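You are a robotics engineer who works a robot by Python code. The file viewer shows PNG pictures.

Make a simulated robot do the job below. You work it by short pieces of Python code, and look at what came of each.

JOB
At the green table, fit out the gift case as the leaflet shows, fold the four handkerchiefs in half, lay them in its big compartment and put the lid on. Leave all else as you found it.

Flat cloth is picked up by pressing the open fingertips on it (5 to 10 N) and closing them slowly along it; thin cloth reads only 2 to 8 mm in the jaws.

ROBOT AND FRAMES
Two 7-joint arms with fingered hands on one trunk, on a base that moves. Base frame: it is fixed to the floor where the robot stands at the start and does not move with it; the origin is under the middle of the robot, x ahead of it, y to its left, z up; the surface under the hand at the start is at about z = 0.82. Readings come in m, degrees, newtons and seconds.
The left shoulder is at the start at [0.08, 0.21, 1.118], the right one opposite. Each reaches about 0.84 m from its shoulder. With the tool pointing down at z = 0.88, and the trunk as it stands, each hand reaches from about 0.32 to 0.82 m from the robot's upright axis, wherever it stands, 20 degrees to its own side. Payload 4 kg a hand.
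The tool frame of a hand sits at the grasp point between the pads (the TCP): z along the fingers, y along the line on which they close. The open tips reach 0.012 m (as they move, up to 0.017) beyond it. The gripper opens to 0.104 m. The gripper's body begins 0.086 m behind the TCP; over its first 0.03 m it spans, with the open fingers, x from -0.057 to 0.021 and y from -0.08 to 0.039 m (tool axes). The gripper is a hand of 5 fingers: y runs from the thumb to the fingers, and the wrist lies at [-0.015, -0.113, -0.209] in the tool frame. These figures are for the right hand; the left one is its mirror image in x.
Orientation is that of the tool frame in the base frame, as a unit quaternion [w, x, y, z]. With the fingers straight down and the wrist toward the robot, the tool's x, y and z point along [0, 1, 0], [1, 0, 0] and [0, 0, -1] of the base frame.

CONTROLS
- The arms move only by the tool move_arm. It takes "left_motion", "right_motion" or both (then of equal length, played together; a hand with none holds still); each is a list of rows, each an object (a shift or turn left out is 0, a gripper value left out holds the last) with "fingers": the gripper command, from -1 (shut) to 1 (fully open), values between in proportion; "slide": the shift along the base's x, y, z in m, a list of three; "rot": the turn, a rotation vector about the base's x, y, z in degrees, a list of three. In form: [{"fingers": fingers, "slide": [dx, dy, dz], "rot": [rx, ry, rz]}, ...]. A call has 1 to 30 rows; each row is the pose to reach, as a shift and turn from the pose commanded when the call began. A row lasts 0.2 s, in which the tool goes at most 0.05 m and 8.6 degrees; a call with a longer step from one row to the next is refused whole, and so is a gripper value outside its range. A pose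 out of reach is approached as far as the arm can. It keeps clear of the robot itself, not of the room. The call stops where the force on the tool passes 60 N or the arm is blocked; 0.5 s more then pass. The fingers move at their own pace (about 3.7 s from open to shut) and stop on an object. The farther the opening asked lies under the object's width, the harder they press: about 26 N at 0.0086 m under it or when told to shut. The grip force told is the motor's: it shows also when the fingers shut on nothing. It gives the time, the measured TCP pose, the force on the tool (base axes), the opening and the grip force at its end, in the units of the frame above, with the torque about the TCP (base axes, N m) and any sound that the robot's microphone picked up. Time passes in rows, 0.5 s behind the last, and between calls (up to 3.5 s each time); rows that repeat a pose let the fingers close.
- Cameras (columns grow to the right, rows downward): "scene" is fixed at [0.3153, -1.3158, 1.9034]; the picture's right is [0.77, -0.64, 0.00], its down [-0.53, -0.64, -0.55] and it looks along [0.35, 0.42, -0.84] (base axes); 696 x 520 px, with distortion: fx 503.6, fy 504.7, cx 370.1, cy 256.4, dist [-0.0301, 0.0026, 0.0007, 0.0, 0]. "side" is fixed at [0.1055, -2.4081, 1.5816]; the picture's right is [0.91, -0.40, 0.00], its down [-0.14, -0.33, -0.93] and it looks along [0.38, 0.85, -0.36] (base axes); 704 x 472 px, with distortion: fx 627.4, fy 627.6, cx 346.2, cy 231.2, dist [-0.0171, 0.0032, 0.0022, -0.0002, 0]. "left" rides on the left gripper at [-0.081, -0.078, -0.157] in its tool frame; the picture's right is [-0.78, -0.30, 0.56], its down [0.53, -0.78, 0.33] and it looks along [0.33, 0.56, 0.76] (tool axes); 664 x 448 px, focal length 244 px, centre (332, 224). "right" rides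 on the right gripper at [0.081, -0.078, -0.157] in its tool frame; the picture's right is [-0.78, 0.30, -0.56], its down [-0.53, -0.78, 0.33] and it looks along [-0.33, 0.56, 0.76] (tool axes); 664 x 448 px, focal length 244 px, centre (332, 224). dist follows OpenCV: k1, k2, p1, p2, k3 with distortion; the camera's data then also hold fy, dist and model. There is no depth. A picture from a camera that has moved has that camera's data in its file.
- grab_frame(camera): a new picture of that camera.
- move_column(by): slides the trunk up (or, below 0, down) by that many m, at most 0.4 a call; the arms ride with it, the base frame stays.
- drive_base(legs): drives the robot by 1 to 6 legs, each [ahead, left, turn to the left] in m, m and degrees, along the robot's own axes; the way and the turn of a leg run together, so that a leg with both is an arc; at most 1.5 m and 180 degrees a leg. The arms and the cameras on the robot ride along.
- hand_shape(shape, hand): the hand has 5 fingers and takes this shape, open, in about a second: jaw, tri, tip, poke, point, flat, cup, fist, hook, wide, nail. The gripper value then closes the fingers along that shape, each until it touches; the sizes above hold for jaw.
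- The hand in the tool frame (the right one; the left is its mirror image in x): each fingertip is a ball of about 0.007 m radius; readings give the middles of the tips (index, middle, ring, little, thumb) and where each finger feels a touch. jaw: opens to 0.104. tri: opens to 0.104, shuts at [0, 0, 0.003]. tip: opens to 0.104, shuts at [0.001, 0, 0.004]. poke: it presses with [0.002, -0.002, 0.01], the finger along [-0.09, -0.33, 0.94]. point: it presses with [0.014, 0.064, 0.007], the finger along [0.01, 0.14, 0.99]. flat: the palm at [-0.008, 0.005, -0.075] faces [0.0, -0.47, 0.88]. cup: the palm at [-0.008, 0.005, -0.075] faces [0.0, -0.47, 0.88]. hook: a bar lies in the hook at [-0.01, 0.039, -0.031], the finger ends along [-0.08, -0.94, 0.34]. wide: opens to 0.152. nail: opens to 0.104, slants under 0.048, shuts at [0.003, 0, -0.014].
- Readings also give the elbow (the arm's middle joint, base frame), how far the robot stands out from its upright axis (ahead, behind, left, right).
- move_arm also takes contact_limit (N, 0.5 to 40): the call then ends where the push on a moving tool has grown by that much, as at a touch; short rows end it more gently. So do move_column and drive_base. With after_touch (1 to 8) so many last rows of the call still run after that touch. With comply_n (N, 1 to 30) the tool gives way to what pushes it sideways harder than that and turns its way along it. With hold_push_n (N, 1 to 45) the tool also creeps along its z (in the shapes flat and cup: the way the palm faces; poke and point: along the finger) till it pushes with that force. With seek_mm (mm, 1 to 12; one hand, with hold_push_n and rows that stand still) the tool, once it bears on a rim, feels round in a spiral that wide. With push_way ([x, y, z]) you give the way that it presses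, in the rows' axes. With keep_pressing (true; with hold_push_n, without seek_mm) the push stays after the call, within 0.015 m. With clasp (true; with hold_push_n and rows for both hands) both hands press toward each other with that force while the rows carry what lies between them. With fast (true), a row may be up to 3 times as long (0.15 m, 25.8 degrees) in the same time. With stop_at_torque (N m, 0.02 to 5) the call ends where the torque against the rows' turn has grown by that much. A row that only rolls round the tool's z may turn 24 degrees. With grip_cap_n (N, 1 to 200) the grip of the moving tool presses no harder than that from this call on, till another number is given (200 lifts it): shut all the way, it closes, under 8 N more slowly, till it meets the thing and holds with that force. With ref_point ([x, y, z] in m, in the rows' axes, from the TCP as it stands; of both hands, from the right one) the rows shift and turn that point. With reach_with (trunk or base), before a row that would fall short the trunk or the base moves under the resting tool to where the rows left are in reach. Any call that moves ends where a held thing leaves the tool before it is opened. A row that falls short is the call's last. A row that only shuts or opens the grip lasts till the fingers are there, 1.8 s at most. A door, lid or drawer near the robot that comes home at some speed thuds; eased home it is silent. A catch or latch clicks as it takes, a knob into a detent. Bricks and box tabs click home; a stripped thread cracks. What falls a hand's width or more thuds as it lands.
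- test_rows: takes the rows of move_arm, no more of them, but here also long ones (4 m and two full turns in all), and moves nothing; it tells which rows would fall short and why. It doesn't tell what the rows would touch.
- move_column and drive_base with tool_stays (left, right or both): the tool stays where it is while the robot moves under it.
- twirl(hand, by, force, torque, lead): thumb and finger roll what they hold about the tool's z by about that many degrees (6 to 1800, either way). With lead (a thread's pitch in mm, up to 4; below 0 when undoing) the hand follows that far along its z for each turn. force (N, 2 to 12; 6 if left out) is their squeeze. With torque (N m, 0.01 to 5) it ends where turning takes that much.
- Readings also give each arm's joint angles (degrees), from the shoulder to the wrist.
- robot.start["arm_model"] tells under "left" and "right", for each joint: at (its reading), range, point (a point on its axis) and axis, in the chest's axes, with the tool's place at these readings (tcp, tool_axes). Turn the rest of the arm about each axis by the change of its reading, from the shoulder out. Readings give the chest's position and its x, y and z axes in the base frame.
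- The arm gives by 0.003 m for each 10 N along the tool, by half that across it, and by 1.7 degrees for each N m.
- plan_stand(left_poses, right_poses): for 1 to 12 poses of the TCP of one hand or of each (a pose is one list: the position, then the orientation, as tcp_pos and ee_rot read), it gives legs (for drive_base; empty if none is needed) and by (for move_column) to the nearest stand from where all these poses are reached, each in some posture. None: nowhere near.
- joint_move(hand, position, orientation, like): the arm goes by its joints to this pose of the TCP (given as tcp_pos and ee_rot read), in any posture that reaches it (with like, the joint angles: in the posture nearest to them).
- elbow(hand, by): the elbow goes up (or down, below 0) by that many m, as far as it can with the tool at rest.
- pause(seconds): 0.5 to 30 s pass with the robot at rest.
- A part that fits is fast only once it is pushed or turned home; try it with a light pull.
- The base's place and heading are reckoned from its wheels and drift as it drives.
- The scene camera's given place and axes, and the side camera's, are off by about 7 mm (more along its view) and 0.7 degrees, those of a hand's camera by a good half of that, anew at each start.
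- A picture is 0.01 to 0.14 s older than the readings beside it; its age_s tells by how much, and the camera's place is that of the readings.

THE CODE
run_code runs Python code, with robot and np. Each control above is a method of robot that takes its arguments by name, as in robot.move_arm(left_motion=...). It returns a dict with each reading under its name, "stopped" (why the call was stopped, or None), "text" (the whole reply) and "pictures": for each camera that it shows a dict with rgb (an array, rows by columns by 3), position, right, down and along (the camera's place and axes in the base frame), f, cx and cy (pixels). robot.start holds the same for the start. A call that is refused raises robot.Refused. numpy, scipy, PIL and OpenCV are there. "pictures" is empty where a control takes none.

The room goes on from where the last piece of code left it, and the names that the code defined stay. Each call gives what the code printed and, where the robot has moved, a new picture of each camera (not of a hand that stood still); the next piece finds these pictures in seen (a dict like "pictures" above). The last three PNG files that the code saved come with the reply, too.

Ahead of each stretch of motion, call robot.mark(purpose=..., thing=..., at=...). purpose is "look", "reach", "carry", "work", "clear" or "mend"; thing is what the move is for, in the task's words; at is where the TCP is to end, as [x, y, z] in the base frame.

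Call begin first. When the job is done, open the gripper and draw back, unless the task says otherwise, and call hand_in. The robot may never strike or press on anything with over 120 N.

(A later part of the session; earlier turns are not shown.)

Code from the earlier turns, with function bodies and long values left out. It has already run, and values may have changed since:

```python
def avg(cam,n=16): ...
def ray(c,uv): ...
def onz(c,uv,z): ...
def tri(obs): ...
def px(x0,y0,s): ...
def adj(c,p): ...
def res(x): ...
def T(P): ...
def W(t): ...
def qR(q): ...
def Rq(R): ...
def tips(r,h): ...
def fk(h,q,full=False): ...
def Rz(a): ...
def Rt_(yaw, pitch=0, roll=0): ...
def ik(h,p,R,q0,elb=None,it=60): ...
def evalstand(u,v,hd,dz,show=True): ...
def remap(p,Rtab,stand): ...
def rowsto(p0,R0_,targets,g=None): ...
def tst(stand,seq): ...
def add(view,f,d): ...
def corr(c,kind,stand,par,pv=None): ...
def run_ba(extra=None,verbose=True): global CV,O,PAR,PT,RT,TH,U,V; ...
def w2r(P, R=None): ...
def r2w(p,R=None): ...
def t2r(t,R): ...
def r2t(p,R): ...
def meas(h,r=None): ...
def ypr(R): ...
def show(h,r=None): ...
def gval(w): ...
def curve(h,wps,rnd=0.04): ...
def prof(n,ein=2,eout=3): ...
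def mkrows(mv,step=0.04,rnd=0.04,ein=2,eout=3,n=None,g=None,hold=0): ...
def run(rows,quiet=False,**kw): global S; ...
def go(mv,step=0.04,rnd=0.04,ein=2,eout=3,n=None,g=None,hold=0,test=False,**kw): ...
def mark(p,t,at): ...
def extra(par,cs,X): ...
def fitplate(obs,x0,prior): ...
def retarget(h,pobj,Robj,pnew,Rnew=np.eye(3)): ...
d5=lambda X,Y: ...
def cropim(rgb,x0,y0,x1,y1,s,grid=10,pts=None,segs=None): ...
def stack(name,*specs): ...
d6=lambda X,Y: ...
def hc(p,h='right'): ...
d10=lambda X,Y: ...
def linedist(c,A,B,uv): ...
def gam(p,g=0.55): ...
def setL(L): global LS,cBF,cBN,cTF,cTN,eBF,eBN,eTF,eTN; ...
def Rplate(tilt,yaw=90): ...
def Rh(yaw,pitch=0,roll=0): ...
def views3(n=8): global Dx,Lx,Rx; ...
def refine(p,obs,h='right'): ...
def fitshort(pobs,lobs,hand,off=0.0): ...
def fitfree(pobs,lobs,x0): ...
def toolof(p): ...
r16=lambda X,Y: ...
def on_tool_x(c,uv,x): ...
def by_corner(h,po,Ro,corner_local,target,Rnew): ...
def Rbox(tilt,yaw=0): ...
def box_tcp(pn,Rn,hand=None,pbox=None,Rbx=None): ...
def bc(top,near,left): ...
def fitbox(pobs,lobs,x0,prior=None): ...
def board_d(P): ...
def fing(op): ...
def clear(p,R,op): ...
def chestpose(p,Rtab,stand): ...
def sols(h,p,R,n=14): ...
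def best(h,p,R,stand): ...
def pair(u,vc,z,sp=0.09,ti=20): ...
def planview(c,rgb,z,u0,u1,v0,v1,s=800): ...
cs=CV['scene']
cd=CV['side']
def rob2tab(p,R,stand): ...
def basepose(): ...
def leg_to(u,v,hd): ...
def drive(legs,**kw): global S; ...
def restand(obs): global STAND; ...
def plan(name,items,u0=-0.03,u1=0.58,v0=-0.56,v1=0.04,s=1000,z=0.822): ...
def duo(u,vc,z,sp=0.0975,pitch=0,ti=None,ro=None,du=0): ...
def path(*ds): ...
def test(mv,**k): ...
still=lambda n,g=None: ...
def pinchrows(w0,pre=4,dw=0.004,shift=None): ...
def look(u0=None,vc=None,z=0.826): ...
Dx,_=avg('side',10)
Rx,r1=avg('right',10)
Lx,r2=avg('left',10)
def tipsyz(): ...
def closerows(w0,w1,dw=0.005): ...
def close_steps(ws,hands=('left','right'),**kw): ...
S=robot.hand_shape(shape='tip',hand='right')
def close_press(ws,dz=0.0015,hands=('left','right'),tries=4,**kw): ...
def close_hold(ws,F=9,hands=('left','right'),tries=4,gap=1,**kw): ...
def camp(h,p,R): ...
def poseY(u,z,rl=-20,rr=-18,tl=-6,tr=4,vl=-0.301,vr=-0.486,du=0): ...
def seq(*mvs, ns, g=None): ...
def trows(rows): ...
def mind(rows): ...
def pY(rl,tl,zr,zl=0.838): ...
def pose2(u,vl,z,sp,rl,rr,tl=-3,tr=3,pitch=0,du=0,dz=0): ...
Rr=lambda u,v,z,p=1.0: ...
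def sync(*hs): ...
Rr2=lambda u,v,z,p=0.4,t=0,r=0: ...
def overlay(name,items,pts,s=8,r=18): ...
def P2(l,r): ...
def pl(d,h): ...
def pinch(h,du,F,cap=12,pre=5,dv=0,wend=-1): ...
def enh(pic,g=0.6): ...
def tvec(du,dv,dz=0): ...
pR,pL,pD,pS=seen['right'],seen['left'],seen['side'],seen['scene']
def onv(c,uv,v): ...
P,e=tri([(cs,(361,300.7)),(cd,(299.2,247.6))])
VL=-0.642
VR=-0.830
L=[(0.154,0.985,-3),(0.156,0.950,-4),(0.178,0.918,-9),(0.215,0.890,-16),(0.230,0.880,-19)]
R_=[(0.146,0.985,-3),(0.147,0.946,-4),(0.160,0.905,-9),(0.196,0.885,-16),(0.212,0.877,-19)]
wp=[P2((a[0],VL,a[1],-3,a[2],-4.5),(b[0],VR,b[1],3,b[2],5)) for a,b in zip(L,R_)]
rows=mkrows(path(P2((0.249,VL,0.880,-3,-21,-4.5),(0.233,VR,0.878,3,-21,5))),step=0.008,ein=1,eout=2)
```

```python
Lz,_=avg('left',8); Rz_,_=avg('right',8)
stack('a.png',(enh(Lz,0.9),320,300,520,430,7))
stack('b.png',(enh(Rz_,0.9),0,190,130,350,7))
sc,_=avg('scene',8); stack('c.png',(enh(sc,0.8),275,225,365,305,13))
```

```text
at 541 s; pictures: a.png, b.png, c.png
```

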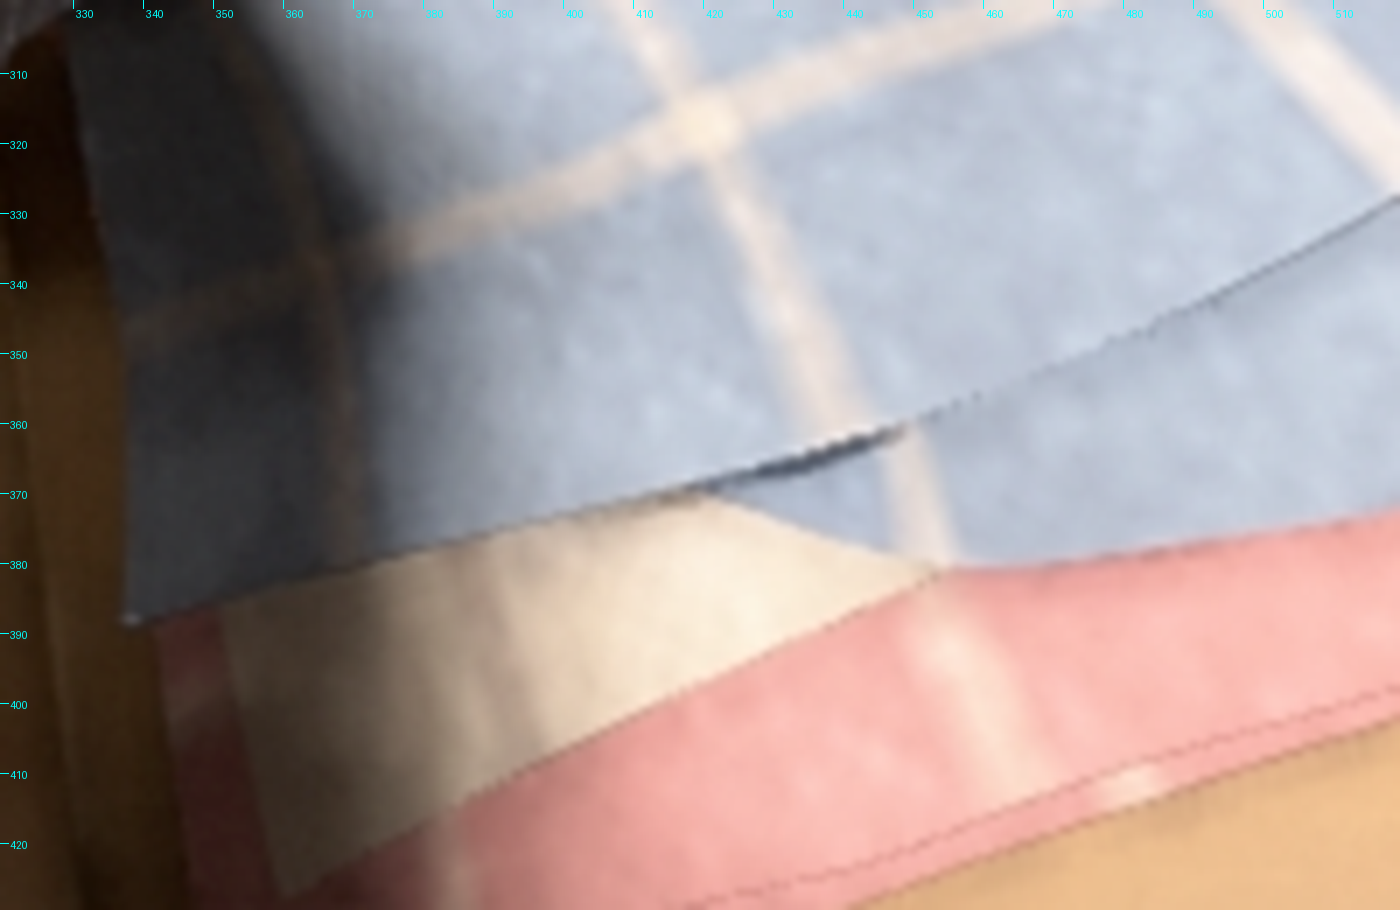

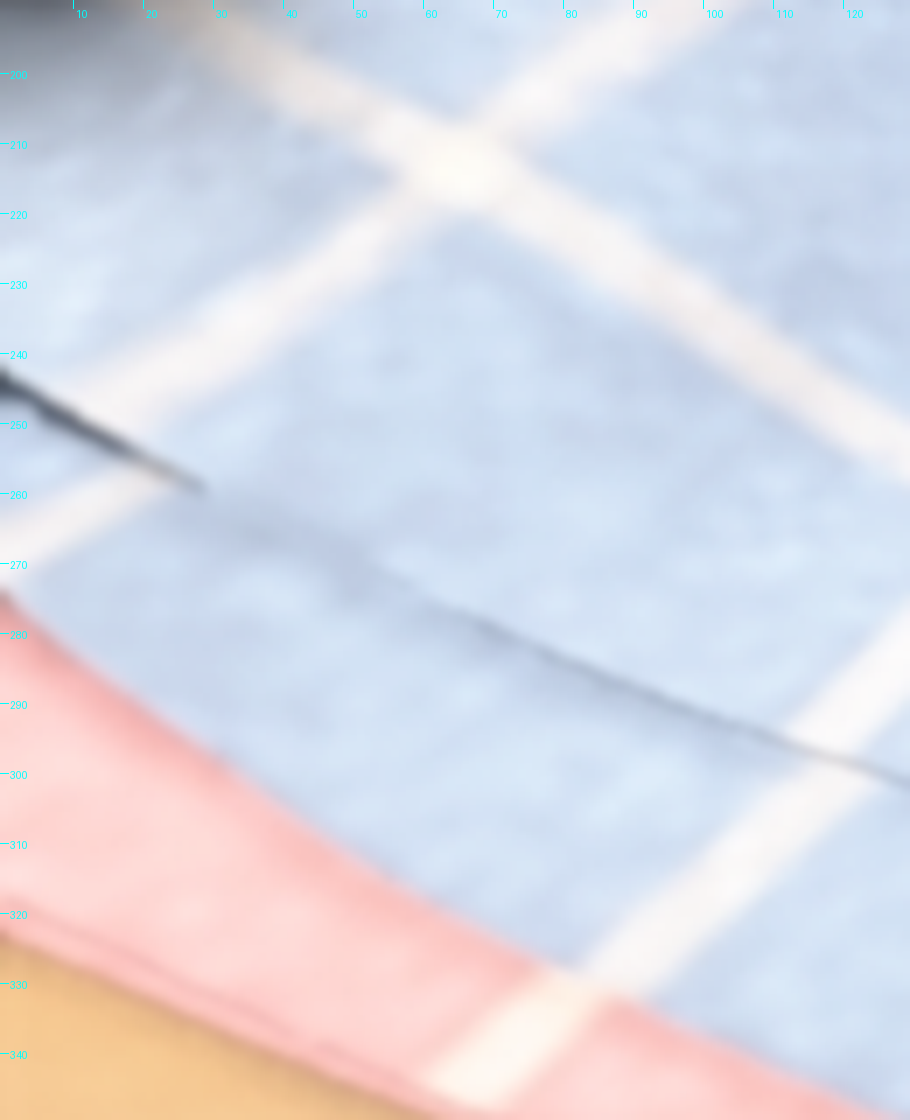

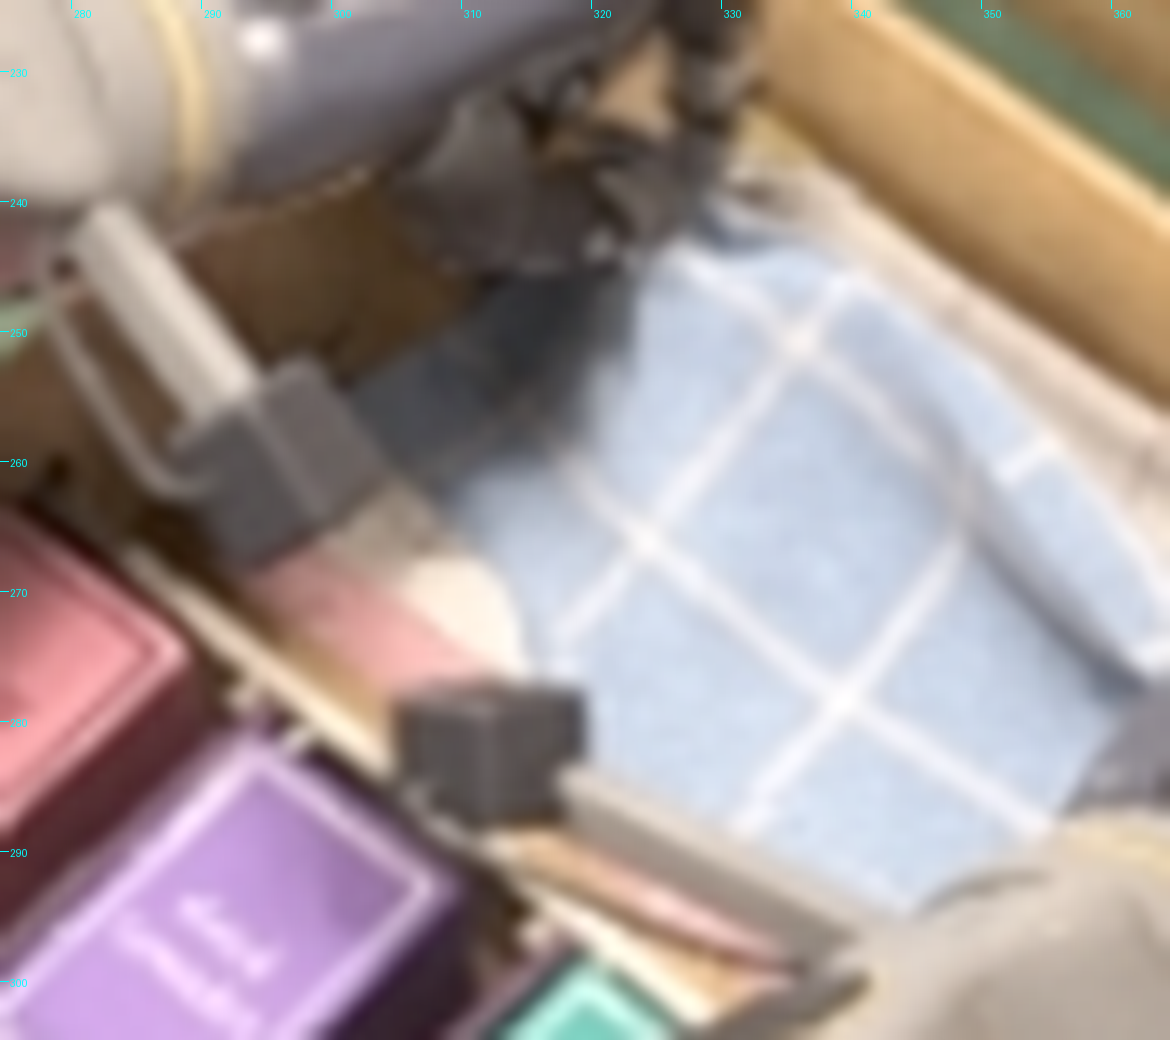

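```python
mark('mend','blue handkerchief',(0.08,-0.830,1.02))
L=[(0.222,0.928,-15),(0.175,0.972,-8),(0.135,1.018,-3),(0.078,1.028,0)]
R_=[(0.210,0.922,-15),(0.170,0.965,-8),(0.135,1.012,-3),(0.082,1.022,0)]
wp=[P2((a[0],VL,a[1],-3,a[2],-4.5),(b[0],VR,b[1],3,b[2],5)) for a,b in zip(L,R_)]
rows=seq(*wp,ns=[3,3,3,4])
print(mind(rows))
ok=trows(rows)
L2=[(0.100,1.000,0),(0.122,0.962,-1),(0.172,0.934,-8),(0.222,0.900,-16),(0.250,0.884,-20)]
R2=[(0.104,0.992,0),(0.126,0.955,-1),(0.168,0.928,-8),(0.208,0.897,-16),(0.230,0.882,-20)]
wp2=[P2((a[0],VL,a[1],-3,a[2],-4.5),(b[0],VR,b[1],3,b[2],5)) for a,b in zip(L2,R2)]
trows(seq(*(wp+wp2),ns=[1]*9))
```

```text
[0.068 0.067 0.066 0.065 0.065 0.064 0.063 0.063 0.062 0.062 0.062 0.061 0.061]
['every row is in reach']
['every row is in reach']
at 541 s; pictures: scene, side
```

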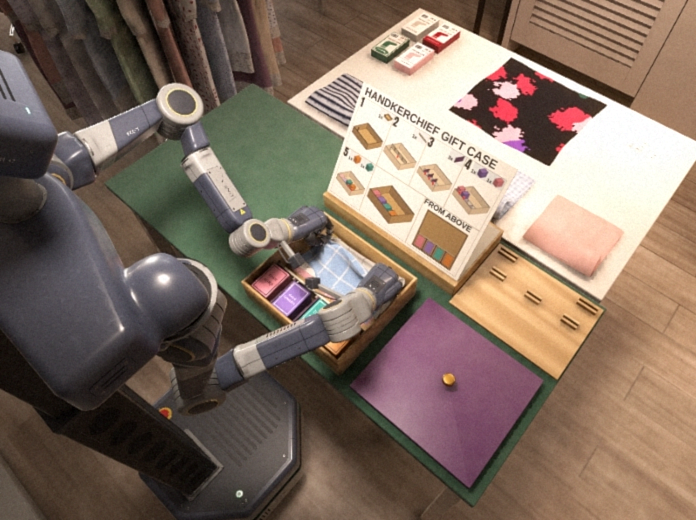

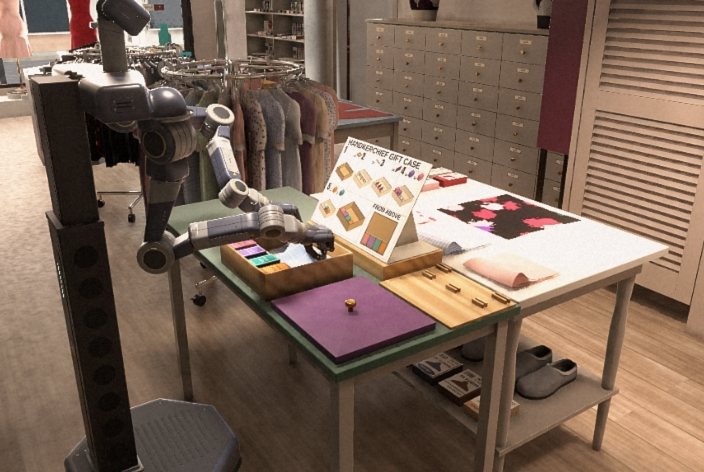

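```python
r=run(rows); tipsyz()
print(T(r2w(S['right_elbow'])),T(r2w(S['left_elbow'])))
pD=robot.grab_frame(camera='side')['pictures']['side']
stack('b.png',(enh(pD,0.75),215,175,315,275,11))
```

```text
left tcp [ 0.0777 -0.6419  1.0284] yaw,aboutV,aboutU [-2.89 -0.26 -4.4 ] cmd [ 0.078 -0.642  1.028] [-3.   0.  -4.5] F [ 1.   0.1 -0.6] M [ 0.1   0.09 -0.14] w 0.0079 grip 11.8
right tcp [ 0.0816 -0.8295  1.0225] yaw,aboutV,aboutU [ 2.79 -0.19  5.03] cmd [ 0.082 -0.83   1.022] [3. 0. 5.] F [ 3.8 -0.3 -1.5] M [0.45 0.37 0.01] w 0.0011 grip 12.1
t 544.5 rows 13 stopped: None ["left joints allow a turn about the tool's z of: [70.0, -70.0]", "right joints allow a turn about the tool's z of: [10.0, -230.0]"]
L [[-0.0024, 0.007, 0.0011], [0.0079, -0.0038, -0.0587], [-0.0008, -0.009, 0.0028]] R [[0.0018, 0.0019, 0.004], [-0.0083, -0.0024, -0.0578], [-0.0002, -0.0129, 0.0033]]
[-0.1588 -0.8314  0.959 ] [ 0.136  -0.3601  1.267 ]
at 545 s; pictures: scene, right, left, side, b.png
```

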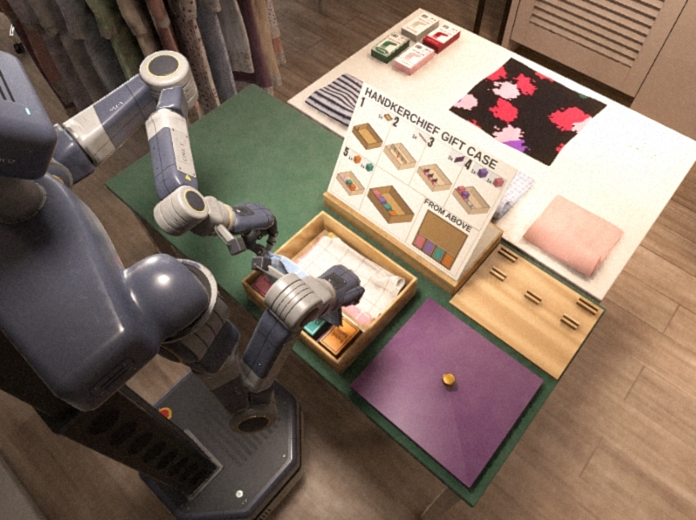

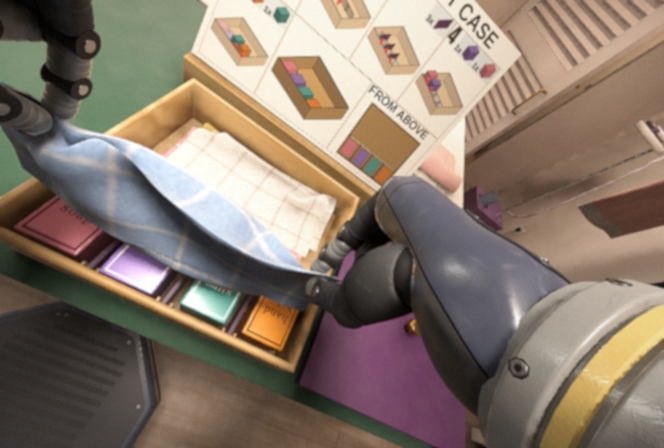

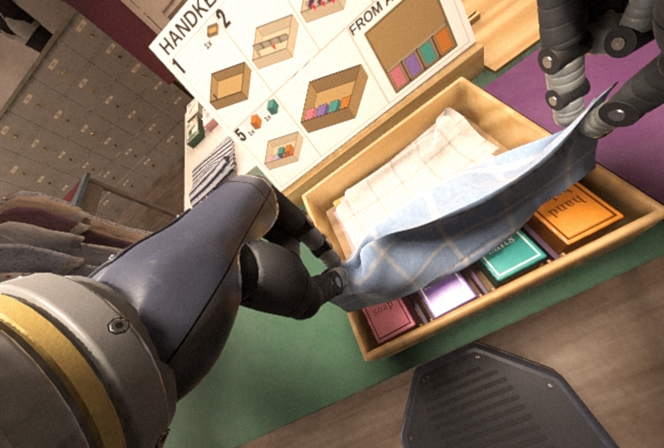

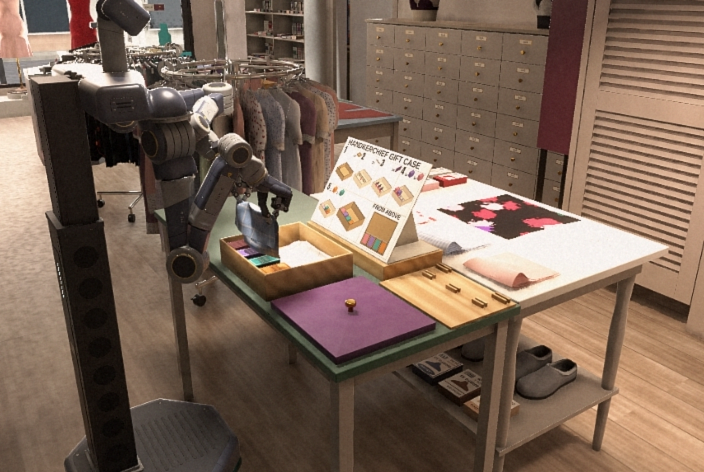

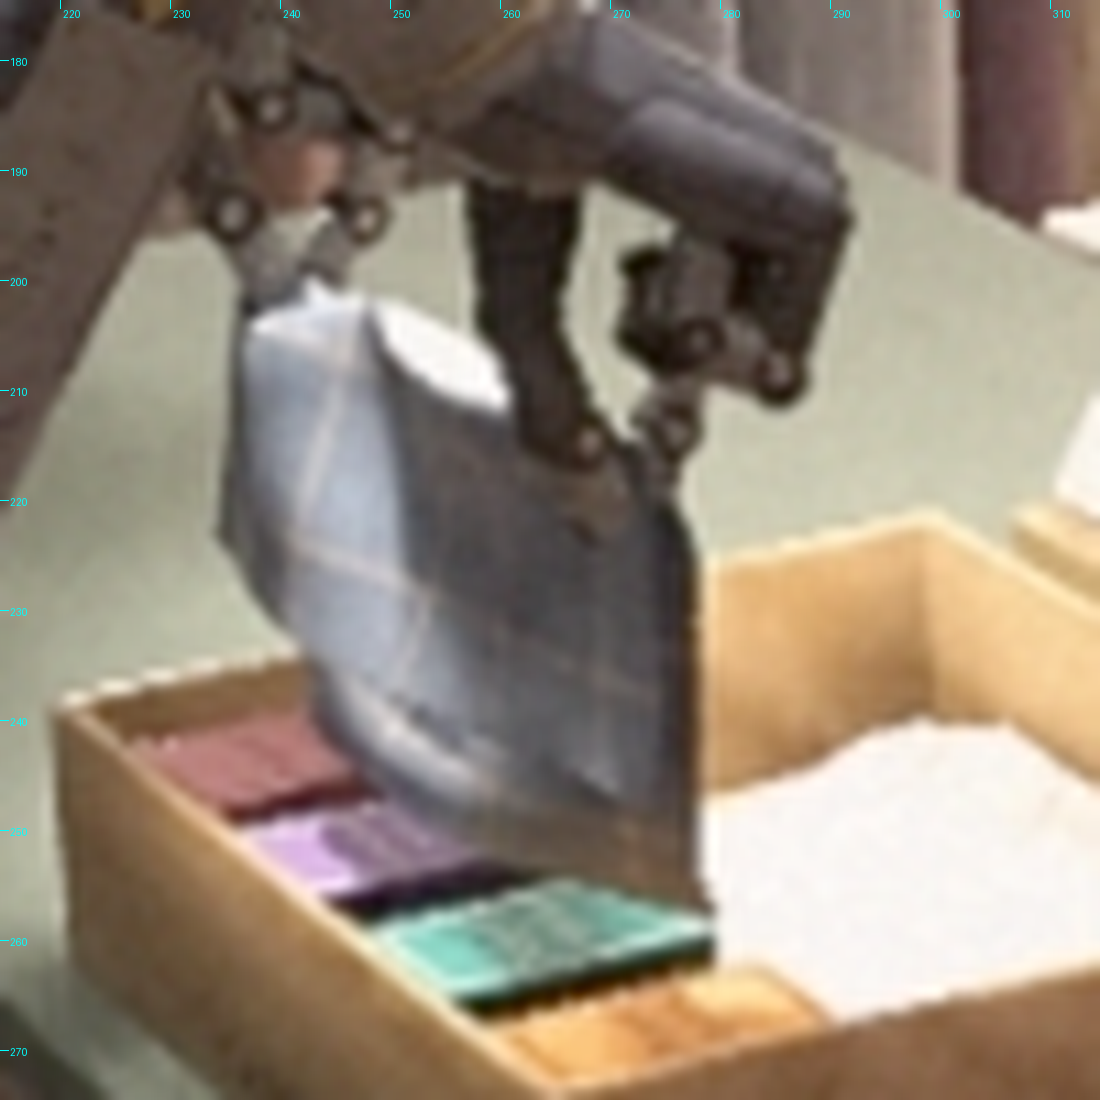

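```python
mark('carry','blue handkerchief',(0.23,-0.830,0.882))
rows=seq(*wp2[:3],ns=[3,3,4])
r=run(rows); tipsyz()
views3()
stack('a.png',(enh(Rx,0.8),0,90,400,448,3))
stack('b.png',(enh(Lx,0.8),280,90,664,448,3))
stack('c.png',(enh(Dx,0.75),215,195,335,285,10))
```

```text
left tcp [ 0.1714 -0.6408  0.9342] yaw,aboutV,aboutU [-2.98 -7.89 -4.63] cmd [ 0.172 -0.642  0.934] [-3.  -8.  -4.5] F [-1.5 -0.8 -1.1] M [ 0.17 -0.32  0.13] w 0.0079 grip 12.3
right tcp [ 0.1681 -0.8292  0.9281] yaw,aboutV,aboutU [ 3.04 -8.01  4.88] cmd [ 0.168 -0.83   0.928] [ 3. -8.  5.] F [ 1.1 -0.1 -0.5] M [0.09 0.01 0.03] w 0.0011 grip 12.4
t 548.5 rows 10 stopped: None ["left joints allow a turn about the tool's z of: [270.0, -90.0]", "right joints allow a turn about the tool's z of: [80.0, -220.0]"]
L [[-0.0024, 0.007, 0.0011], [0.0079, -0.0038, -0.0587], [-0.0008, -0.009, 0.0028]] R [[0.0018, 0.0019, 0.004], [-0.0083, -0.0024, -0.0578], [-0.0002, -0.0129, 0.0033]]
at 551 s; pictures: scene, right, left, side, a.png, b.png, c.png
```

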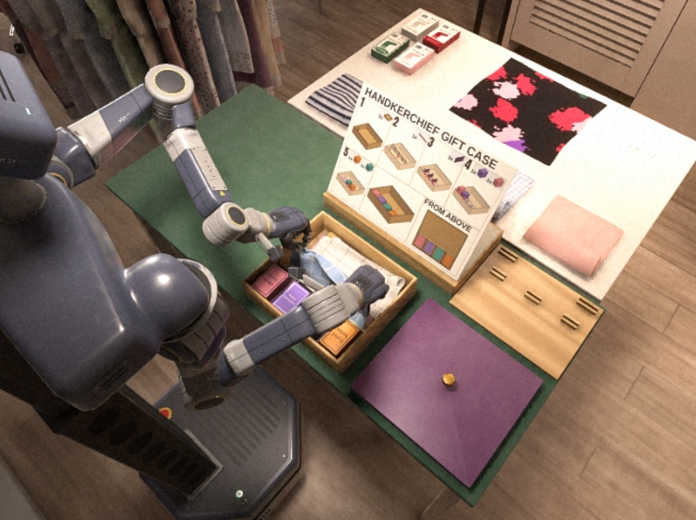

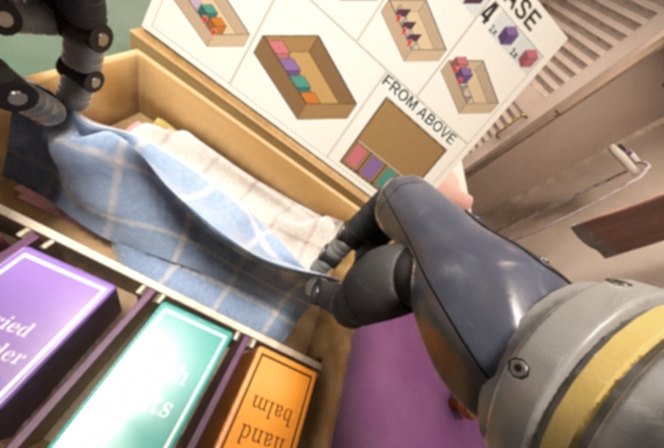

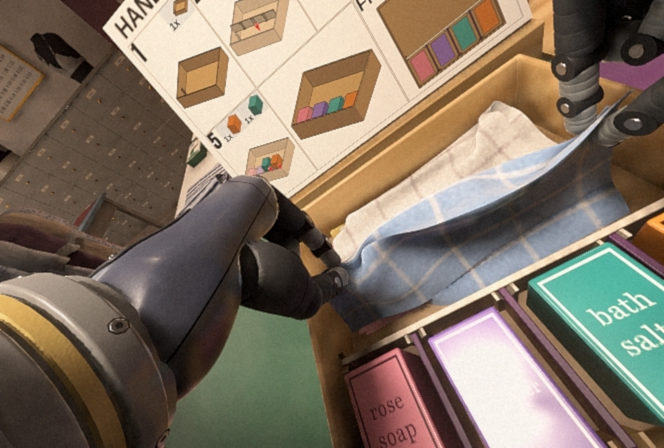

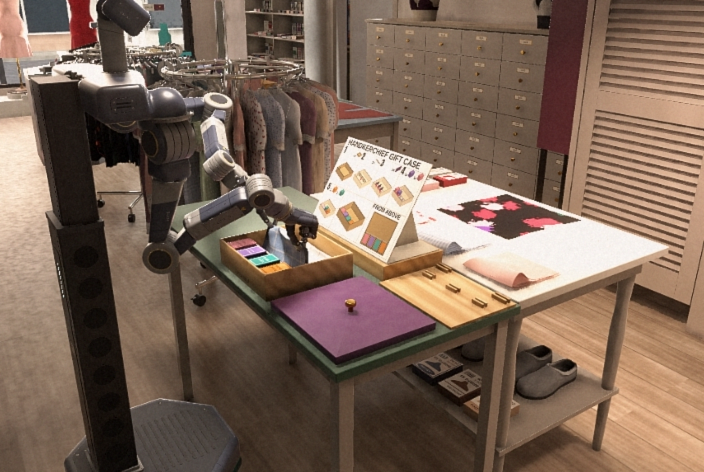

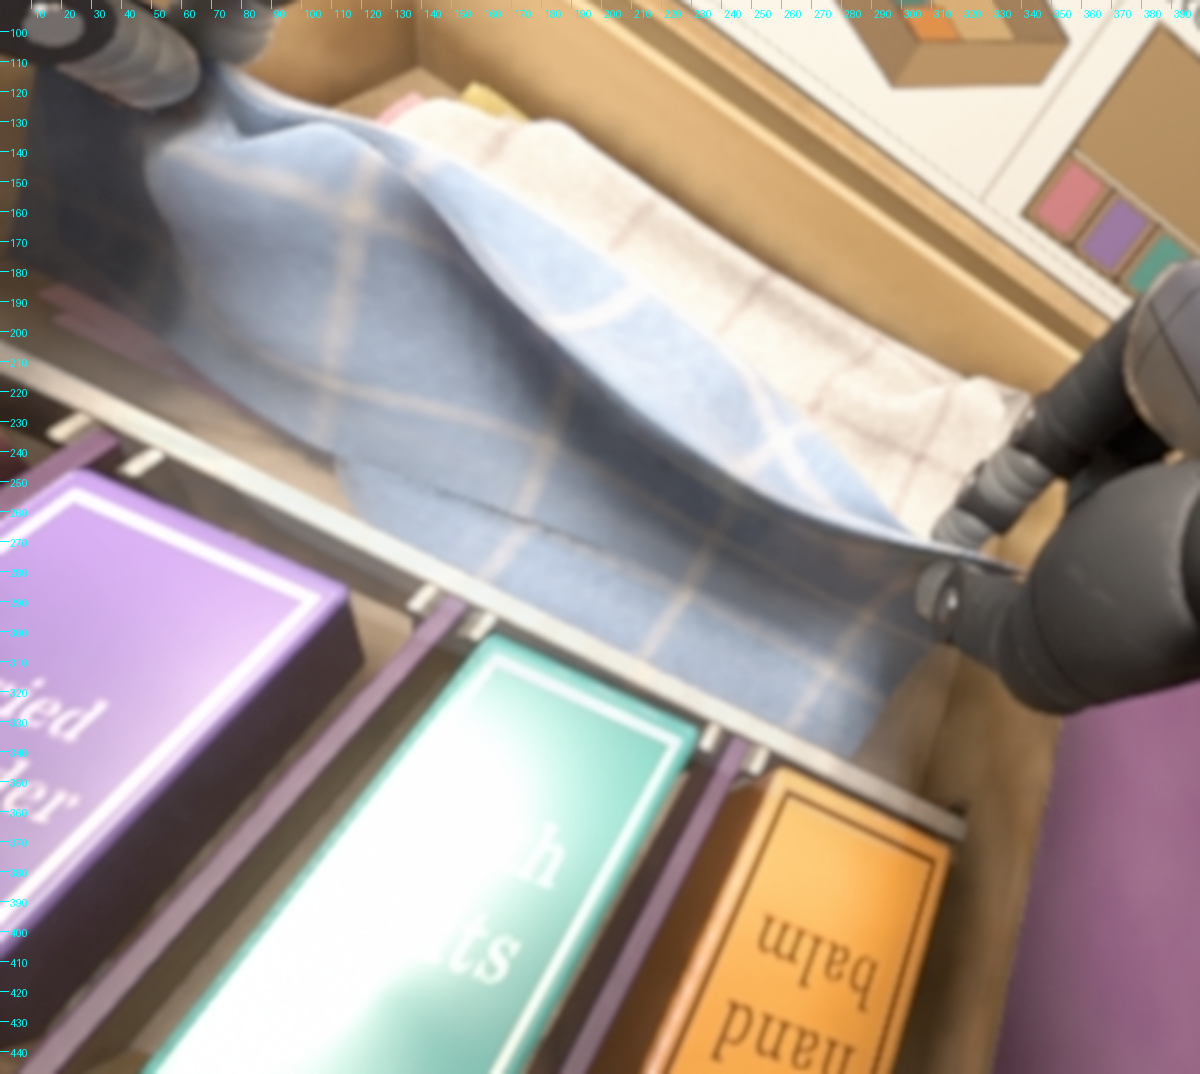

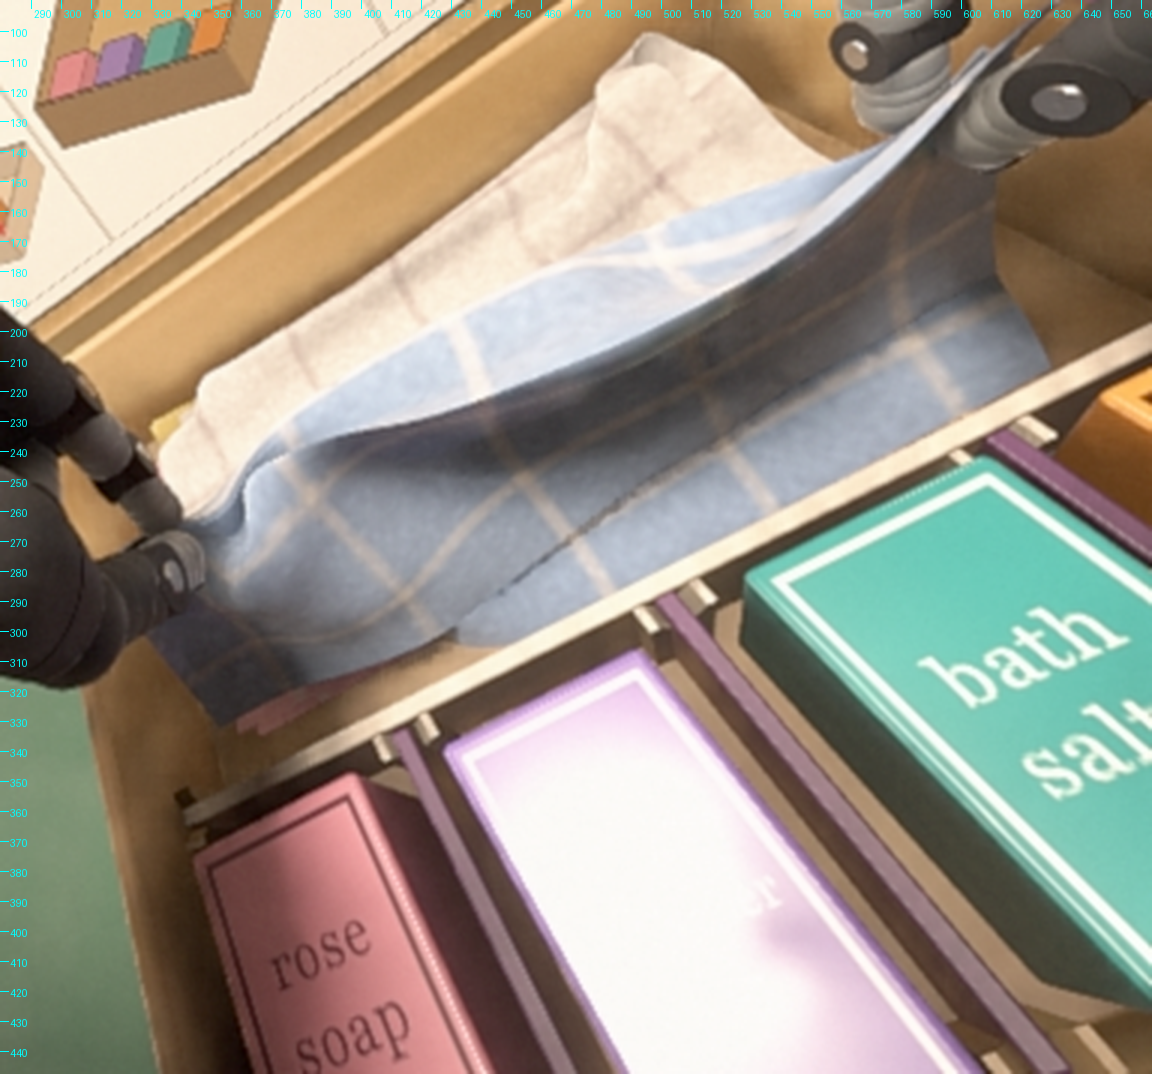

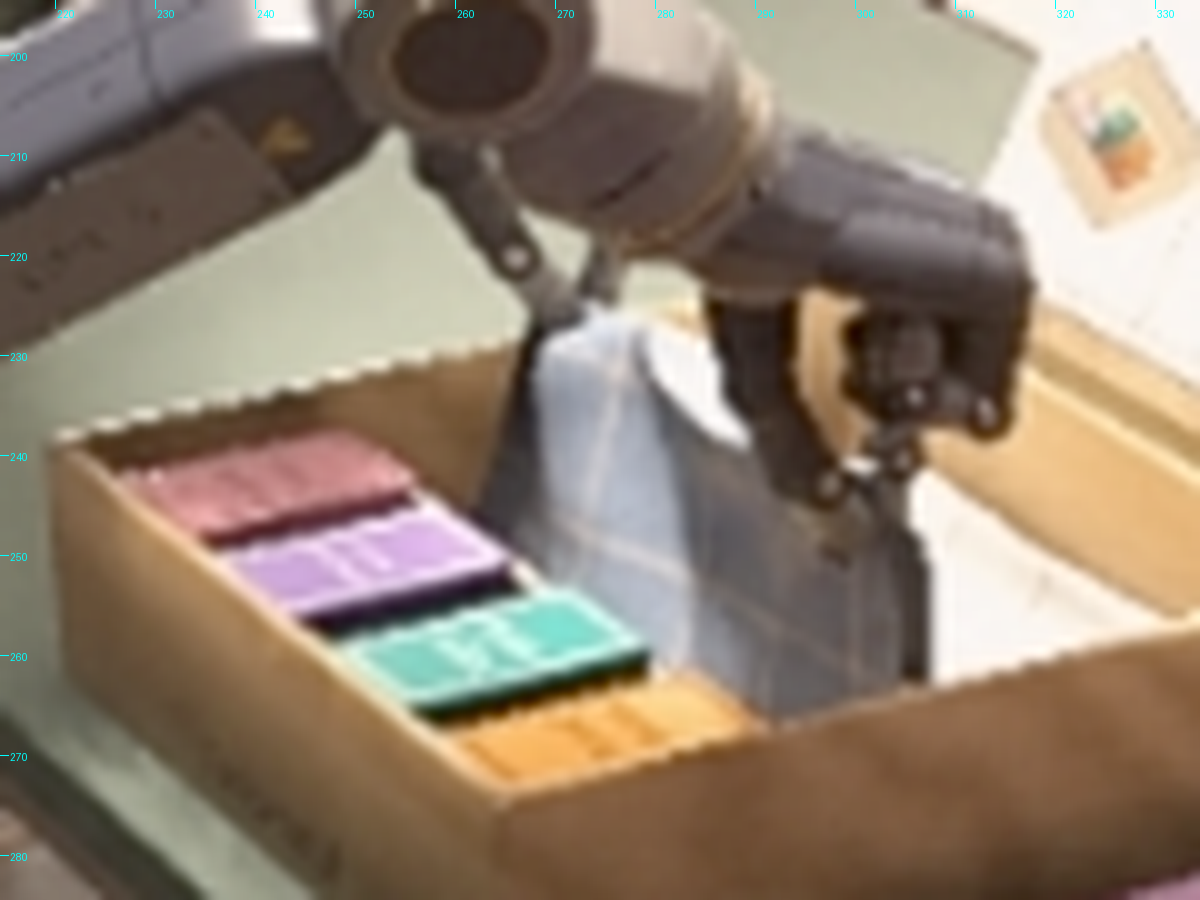

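```python
w1=P2((0.168,VL-0.002,0.965,-3,15,-4.5),(0.170,VR,0.930,3,-6,5))
w2=P2((0.215,VL-0.001,0.925,-3,15,-4.5),(0.200,VR,0.905,3,-10,5))
w3=P2((0.248,VL,0.893,-3,12,-4.5),(0.228,VR,0.884,3,-15,5))
rows=seq(w1,w2,w3,ns=[4,4,4]); print(mind(rows)); trows(rows)
```

```text
[0.067 0.076 0.088 0.101 0.104 0.108 0.112 0.116 0.118 0.119 0.121 0.122]
['every row is in reach']
at 551 s; pictures: scene, side
```

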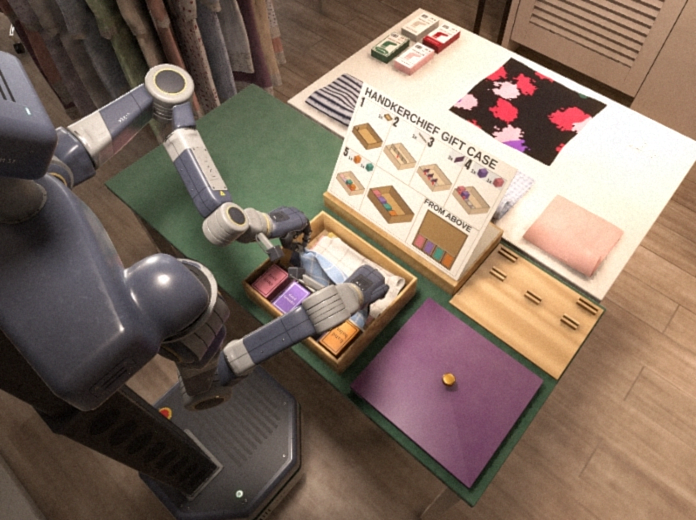

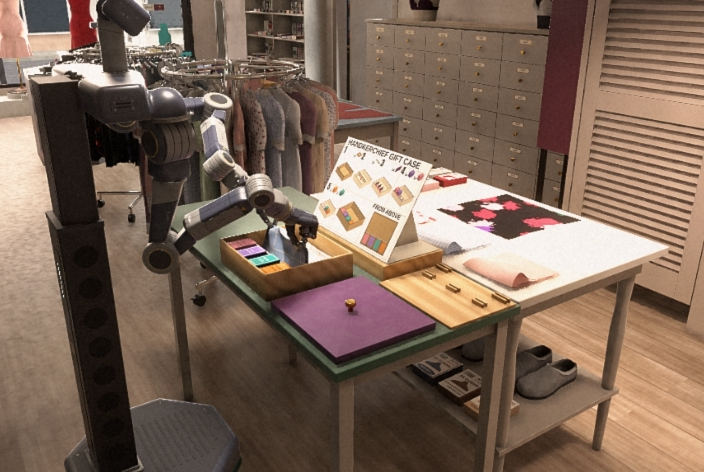

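```python
w1=P2((0.170,VL-0.002,0.965,-3,22,-4.5),(0.170,VR,0.930,3,-6,5))
rows=seq(w1,ns=[6]); print(mind(rows))
if trows(rows):
    r=run(rows); tipsyz()
    print(T(r2w(S['right_elbow'])),T(r2w(S['left_elbow'])))
    Rx,_=avg('right',3); Lx,_=avg('left',3); Dx,_=avg('side',3)
    stack('a.png',(enh(Rx,0.8),0,30,400,388,3))
    stack('b.png',(enh(Lx,0.7),280,90,664,448,3))
    stack('c.png',(enh(Dx,0.75),215,195,335,285,10))
```

```text
[0.067 0.073 0.083 0.094 0.105 0.117]
['every row is in reach']
left tcp [ 0.1704 -0.6435  0.9657] yaw,aboutV,aboutU [-3.17 22.3  -4.84] cmd [ 0.17  -0.644  0.965] [-3.  22.  -4.5] F [ 0.1 -1.4 -0.9] M [ 0.22 -0.09 -0.33] w 0.0079 grip 12.4
right tcp [ 0.1701 -0.829   0.9306] yaw,aboutV,aboutU [ 3.05 -5.88  4.77] cmd [ 0.17 -0.83  0.93] [ 3. -6.  5.] F [ 2.6 -0.7 -2.1] M [ 0.33  0.16 -0.11] w 0.0011 grip 11.8
t 552.1 rows 6 stopped: None ["left joints allow a turn about the tool's z of: [160.0, -100.0]", "right joints allow a turn about the tool's z of: [80.0, -210.0]"]
L [[-0.0024, 0.007, 0.0011], [0.0079, -0.0038, -0.0587], [-0.0008, -0.009, 0.0028]] R [[0.0018, 0.0019, 0.004], [-0.0083, -0.0024, -0.0578], [-0.0002, -0.0129, 0.0033]]
[-0.1849 -0.7514  0.958 ] [ 0.1325 -0.3109  1.24  ]
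at 552 s; pictures: scene, left, side, a.png, b.png, c.png
```

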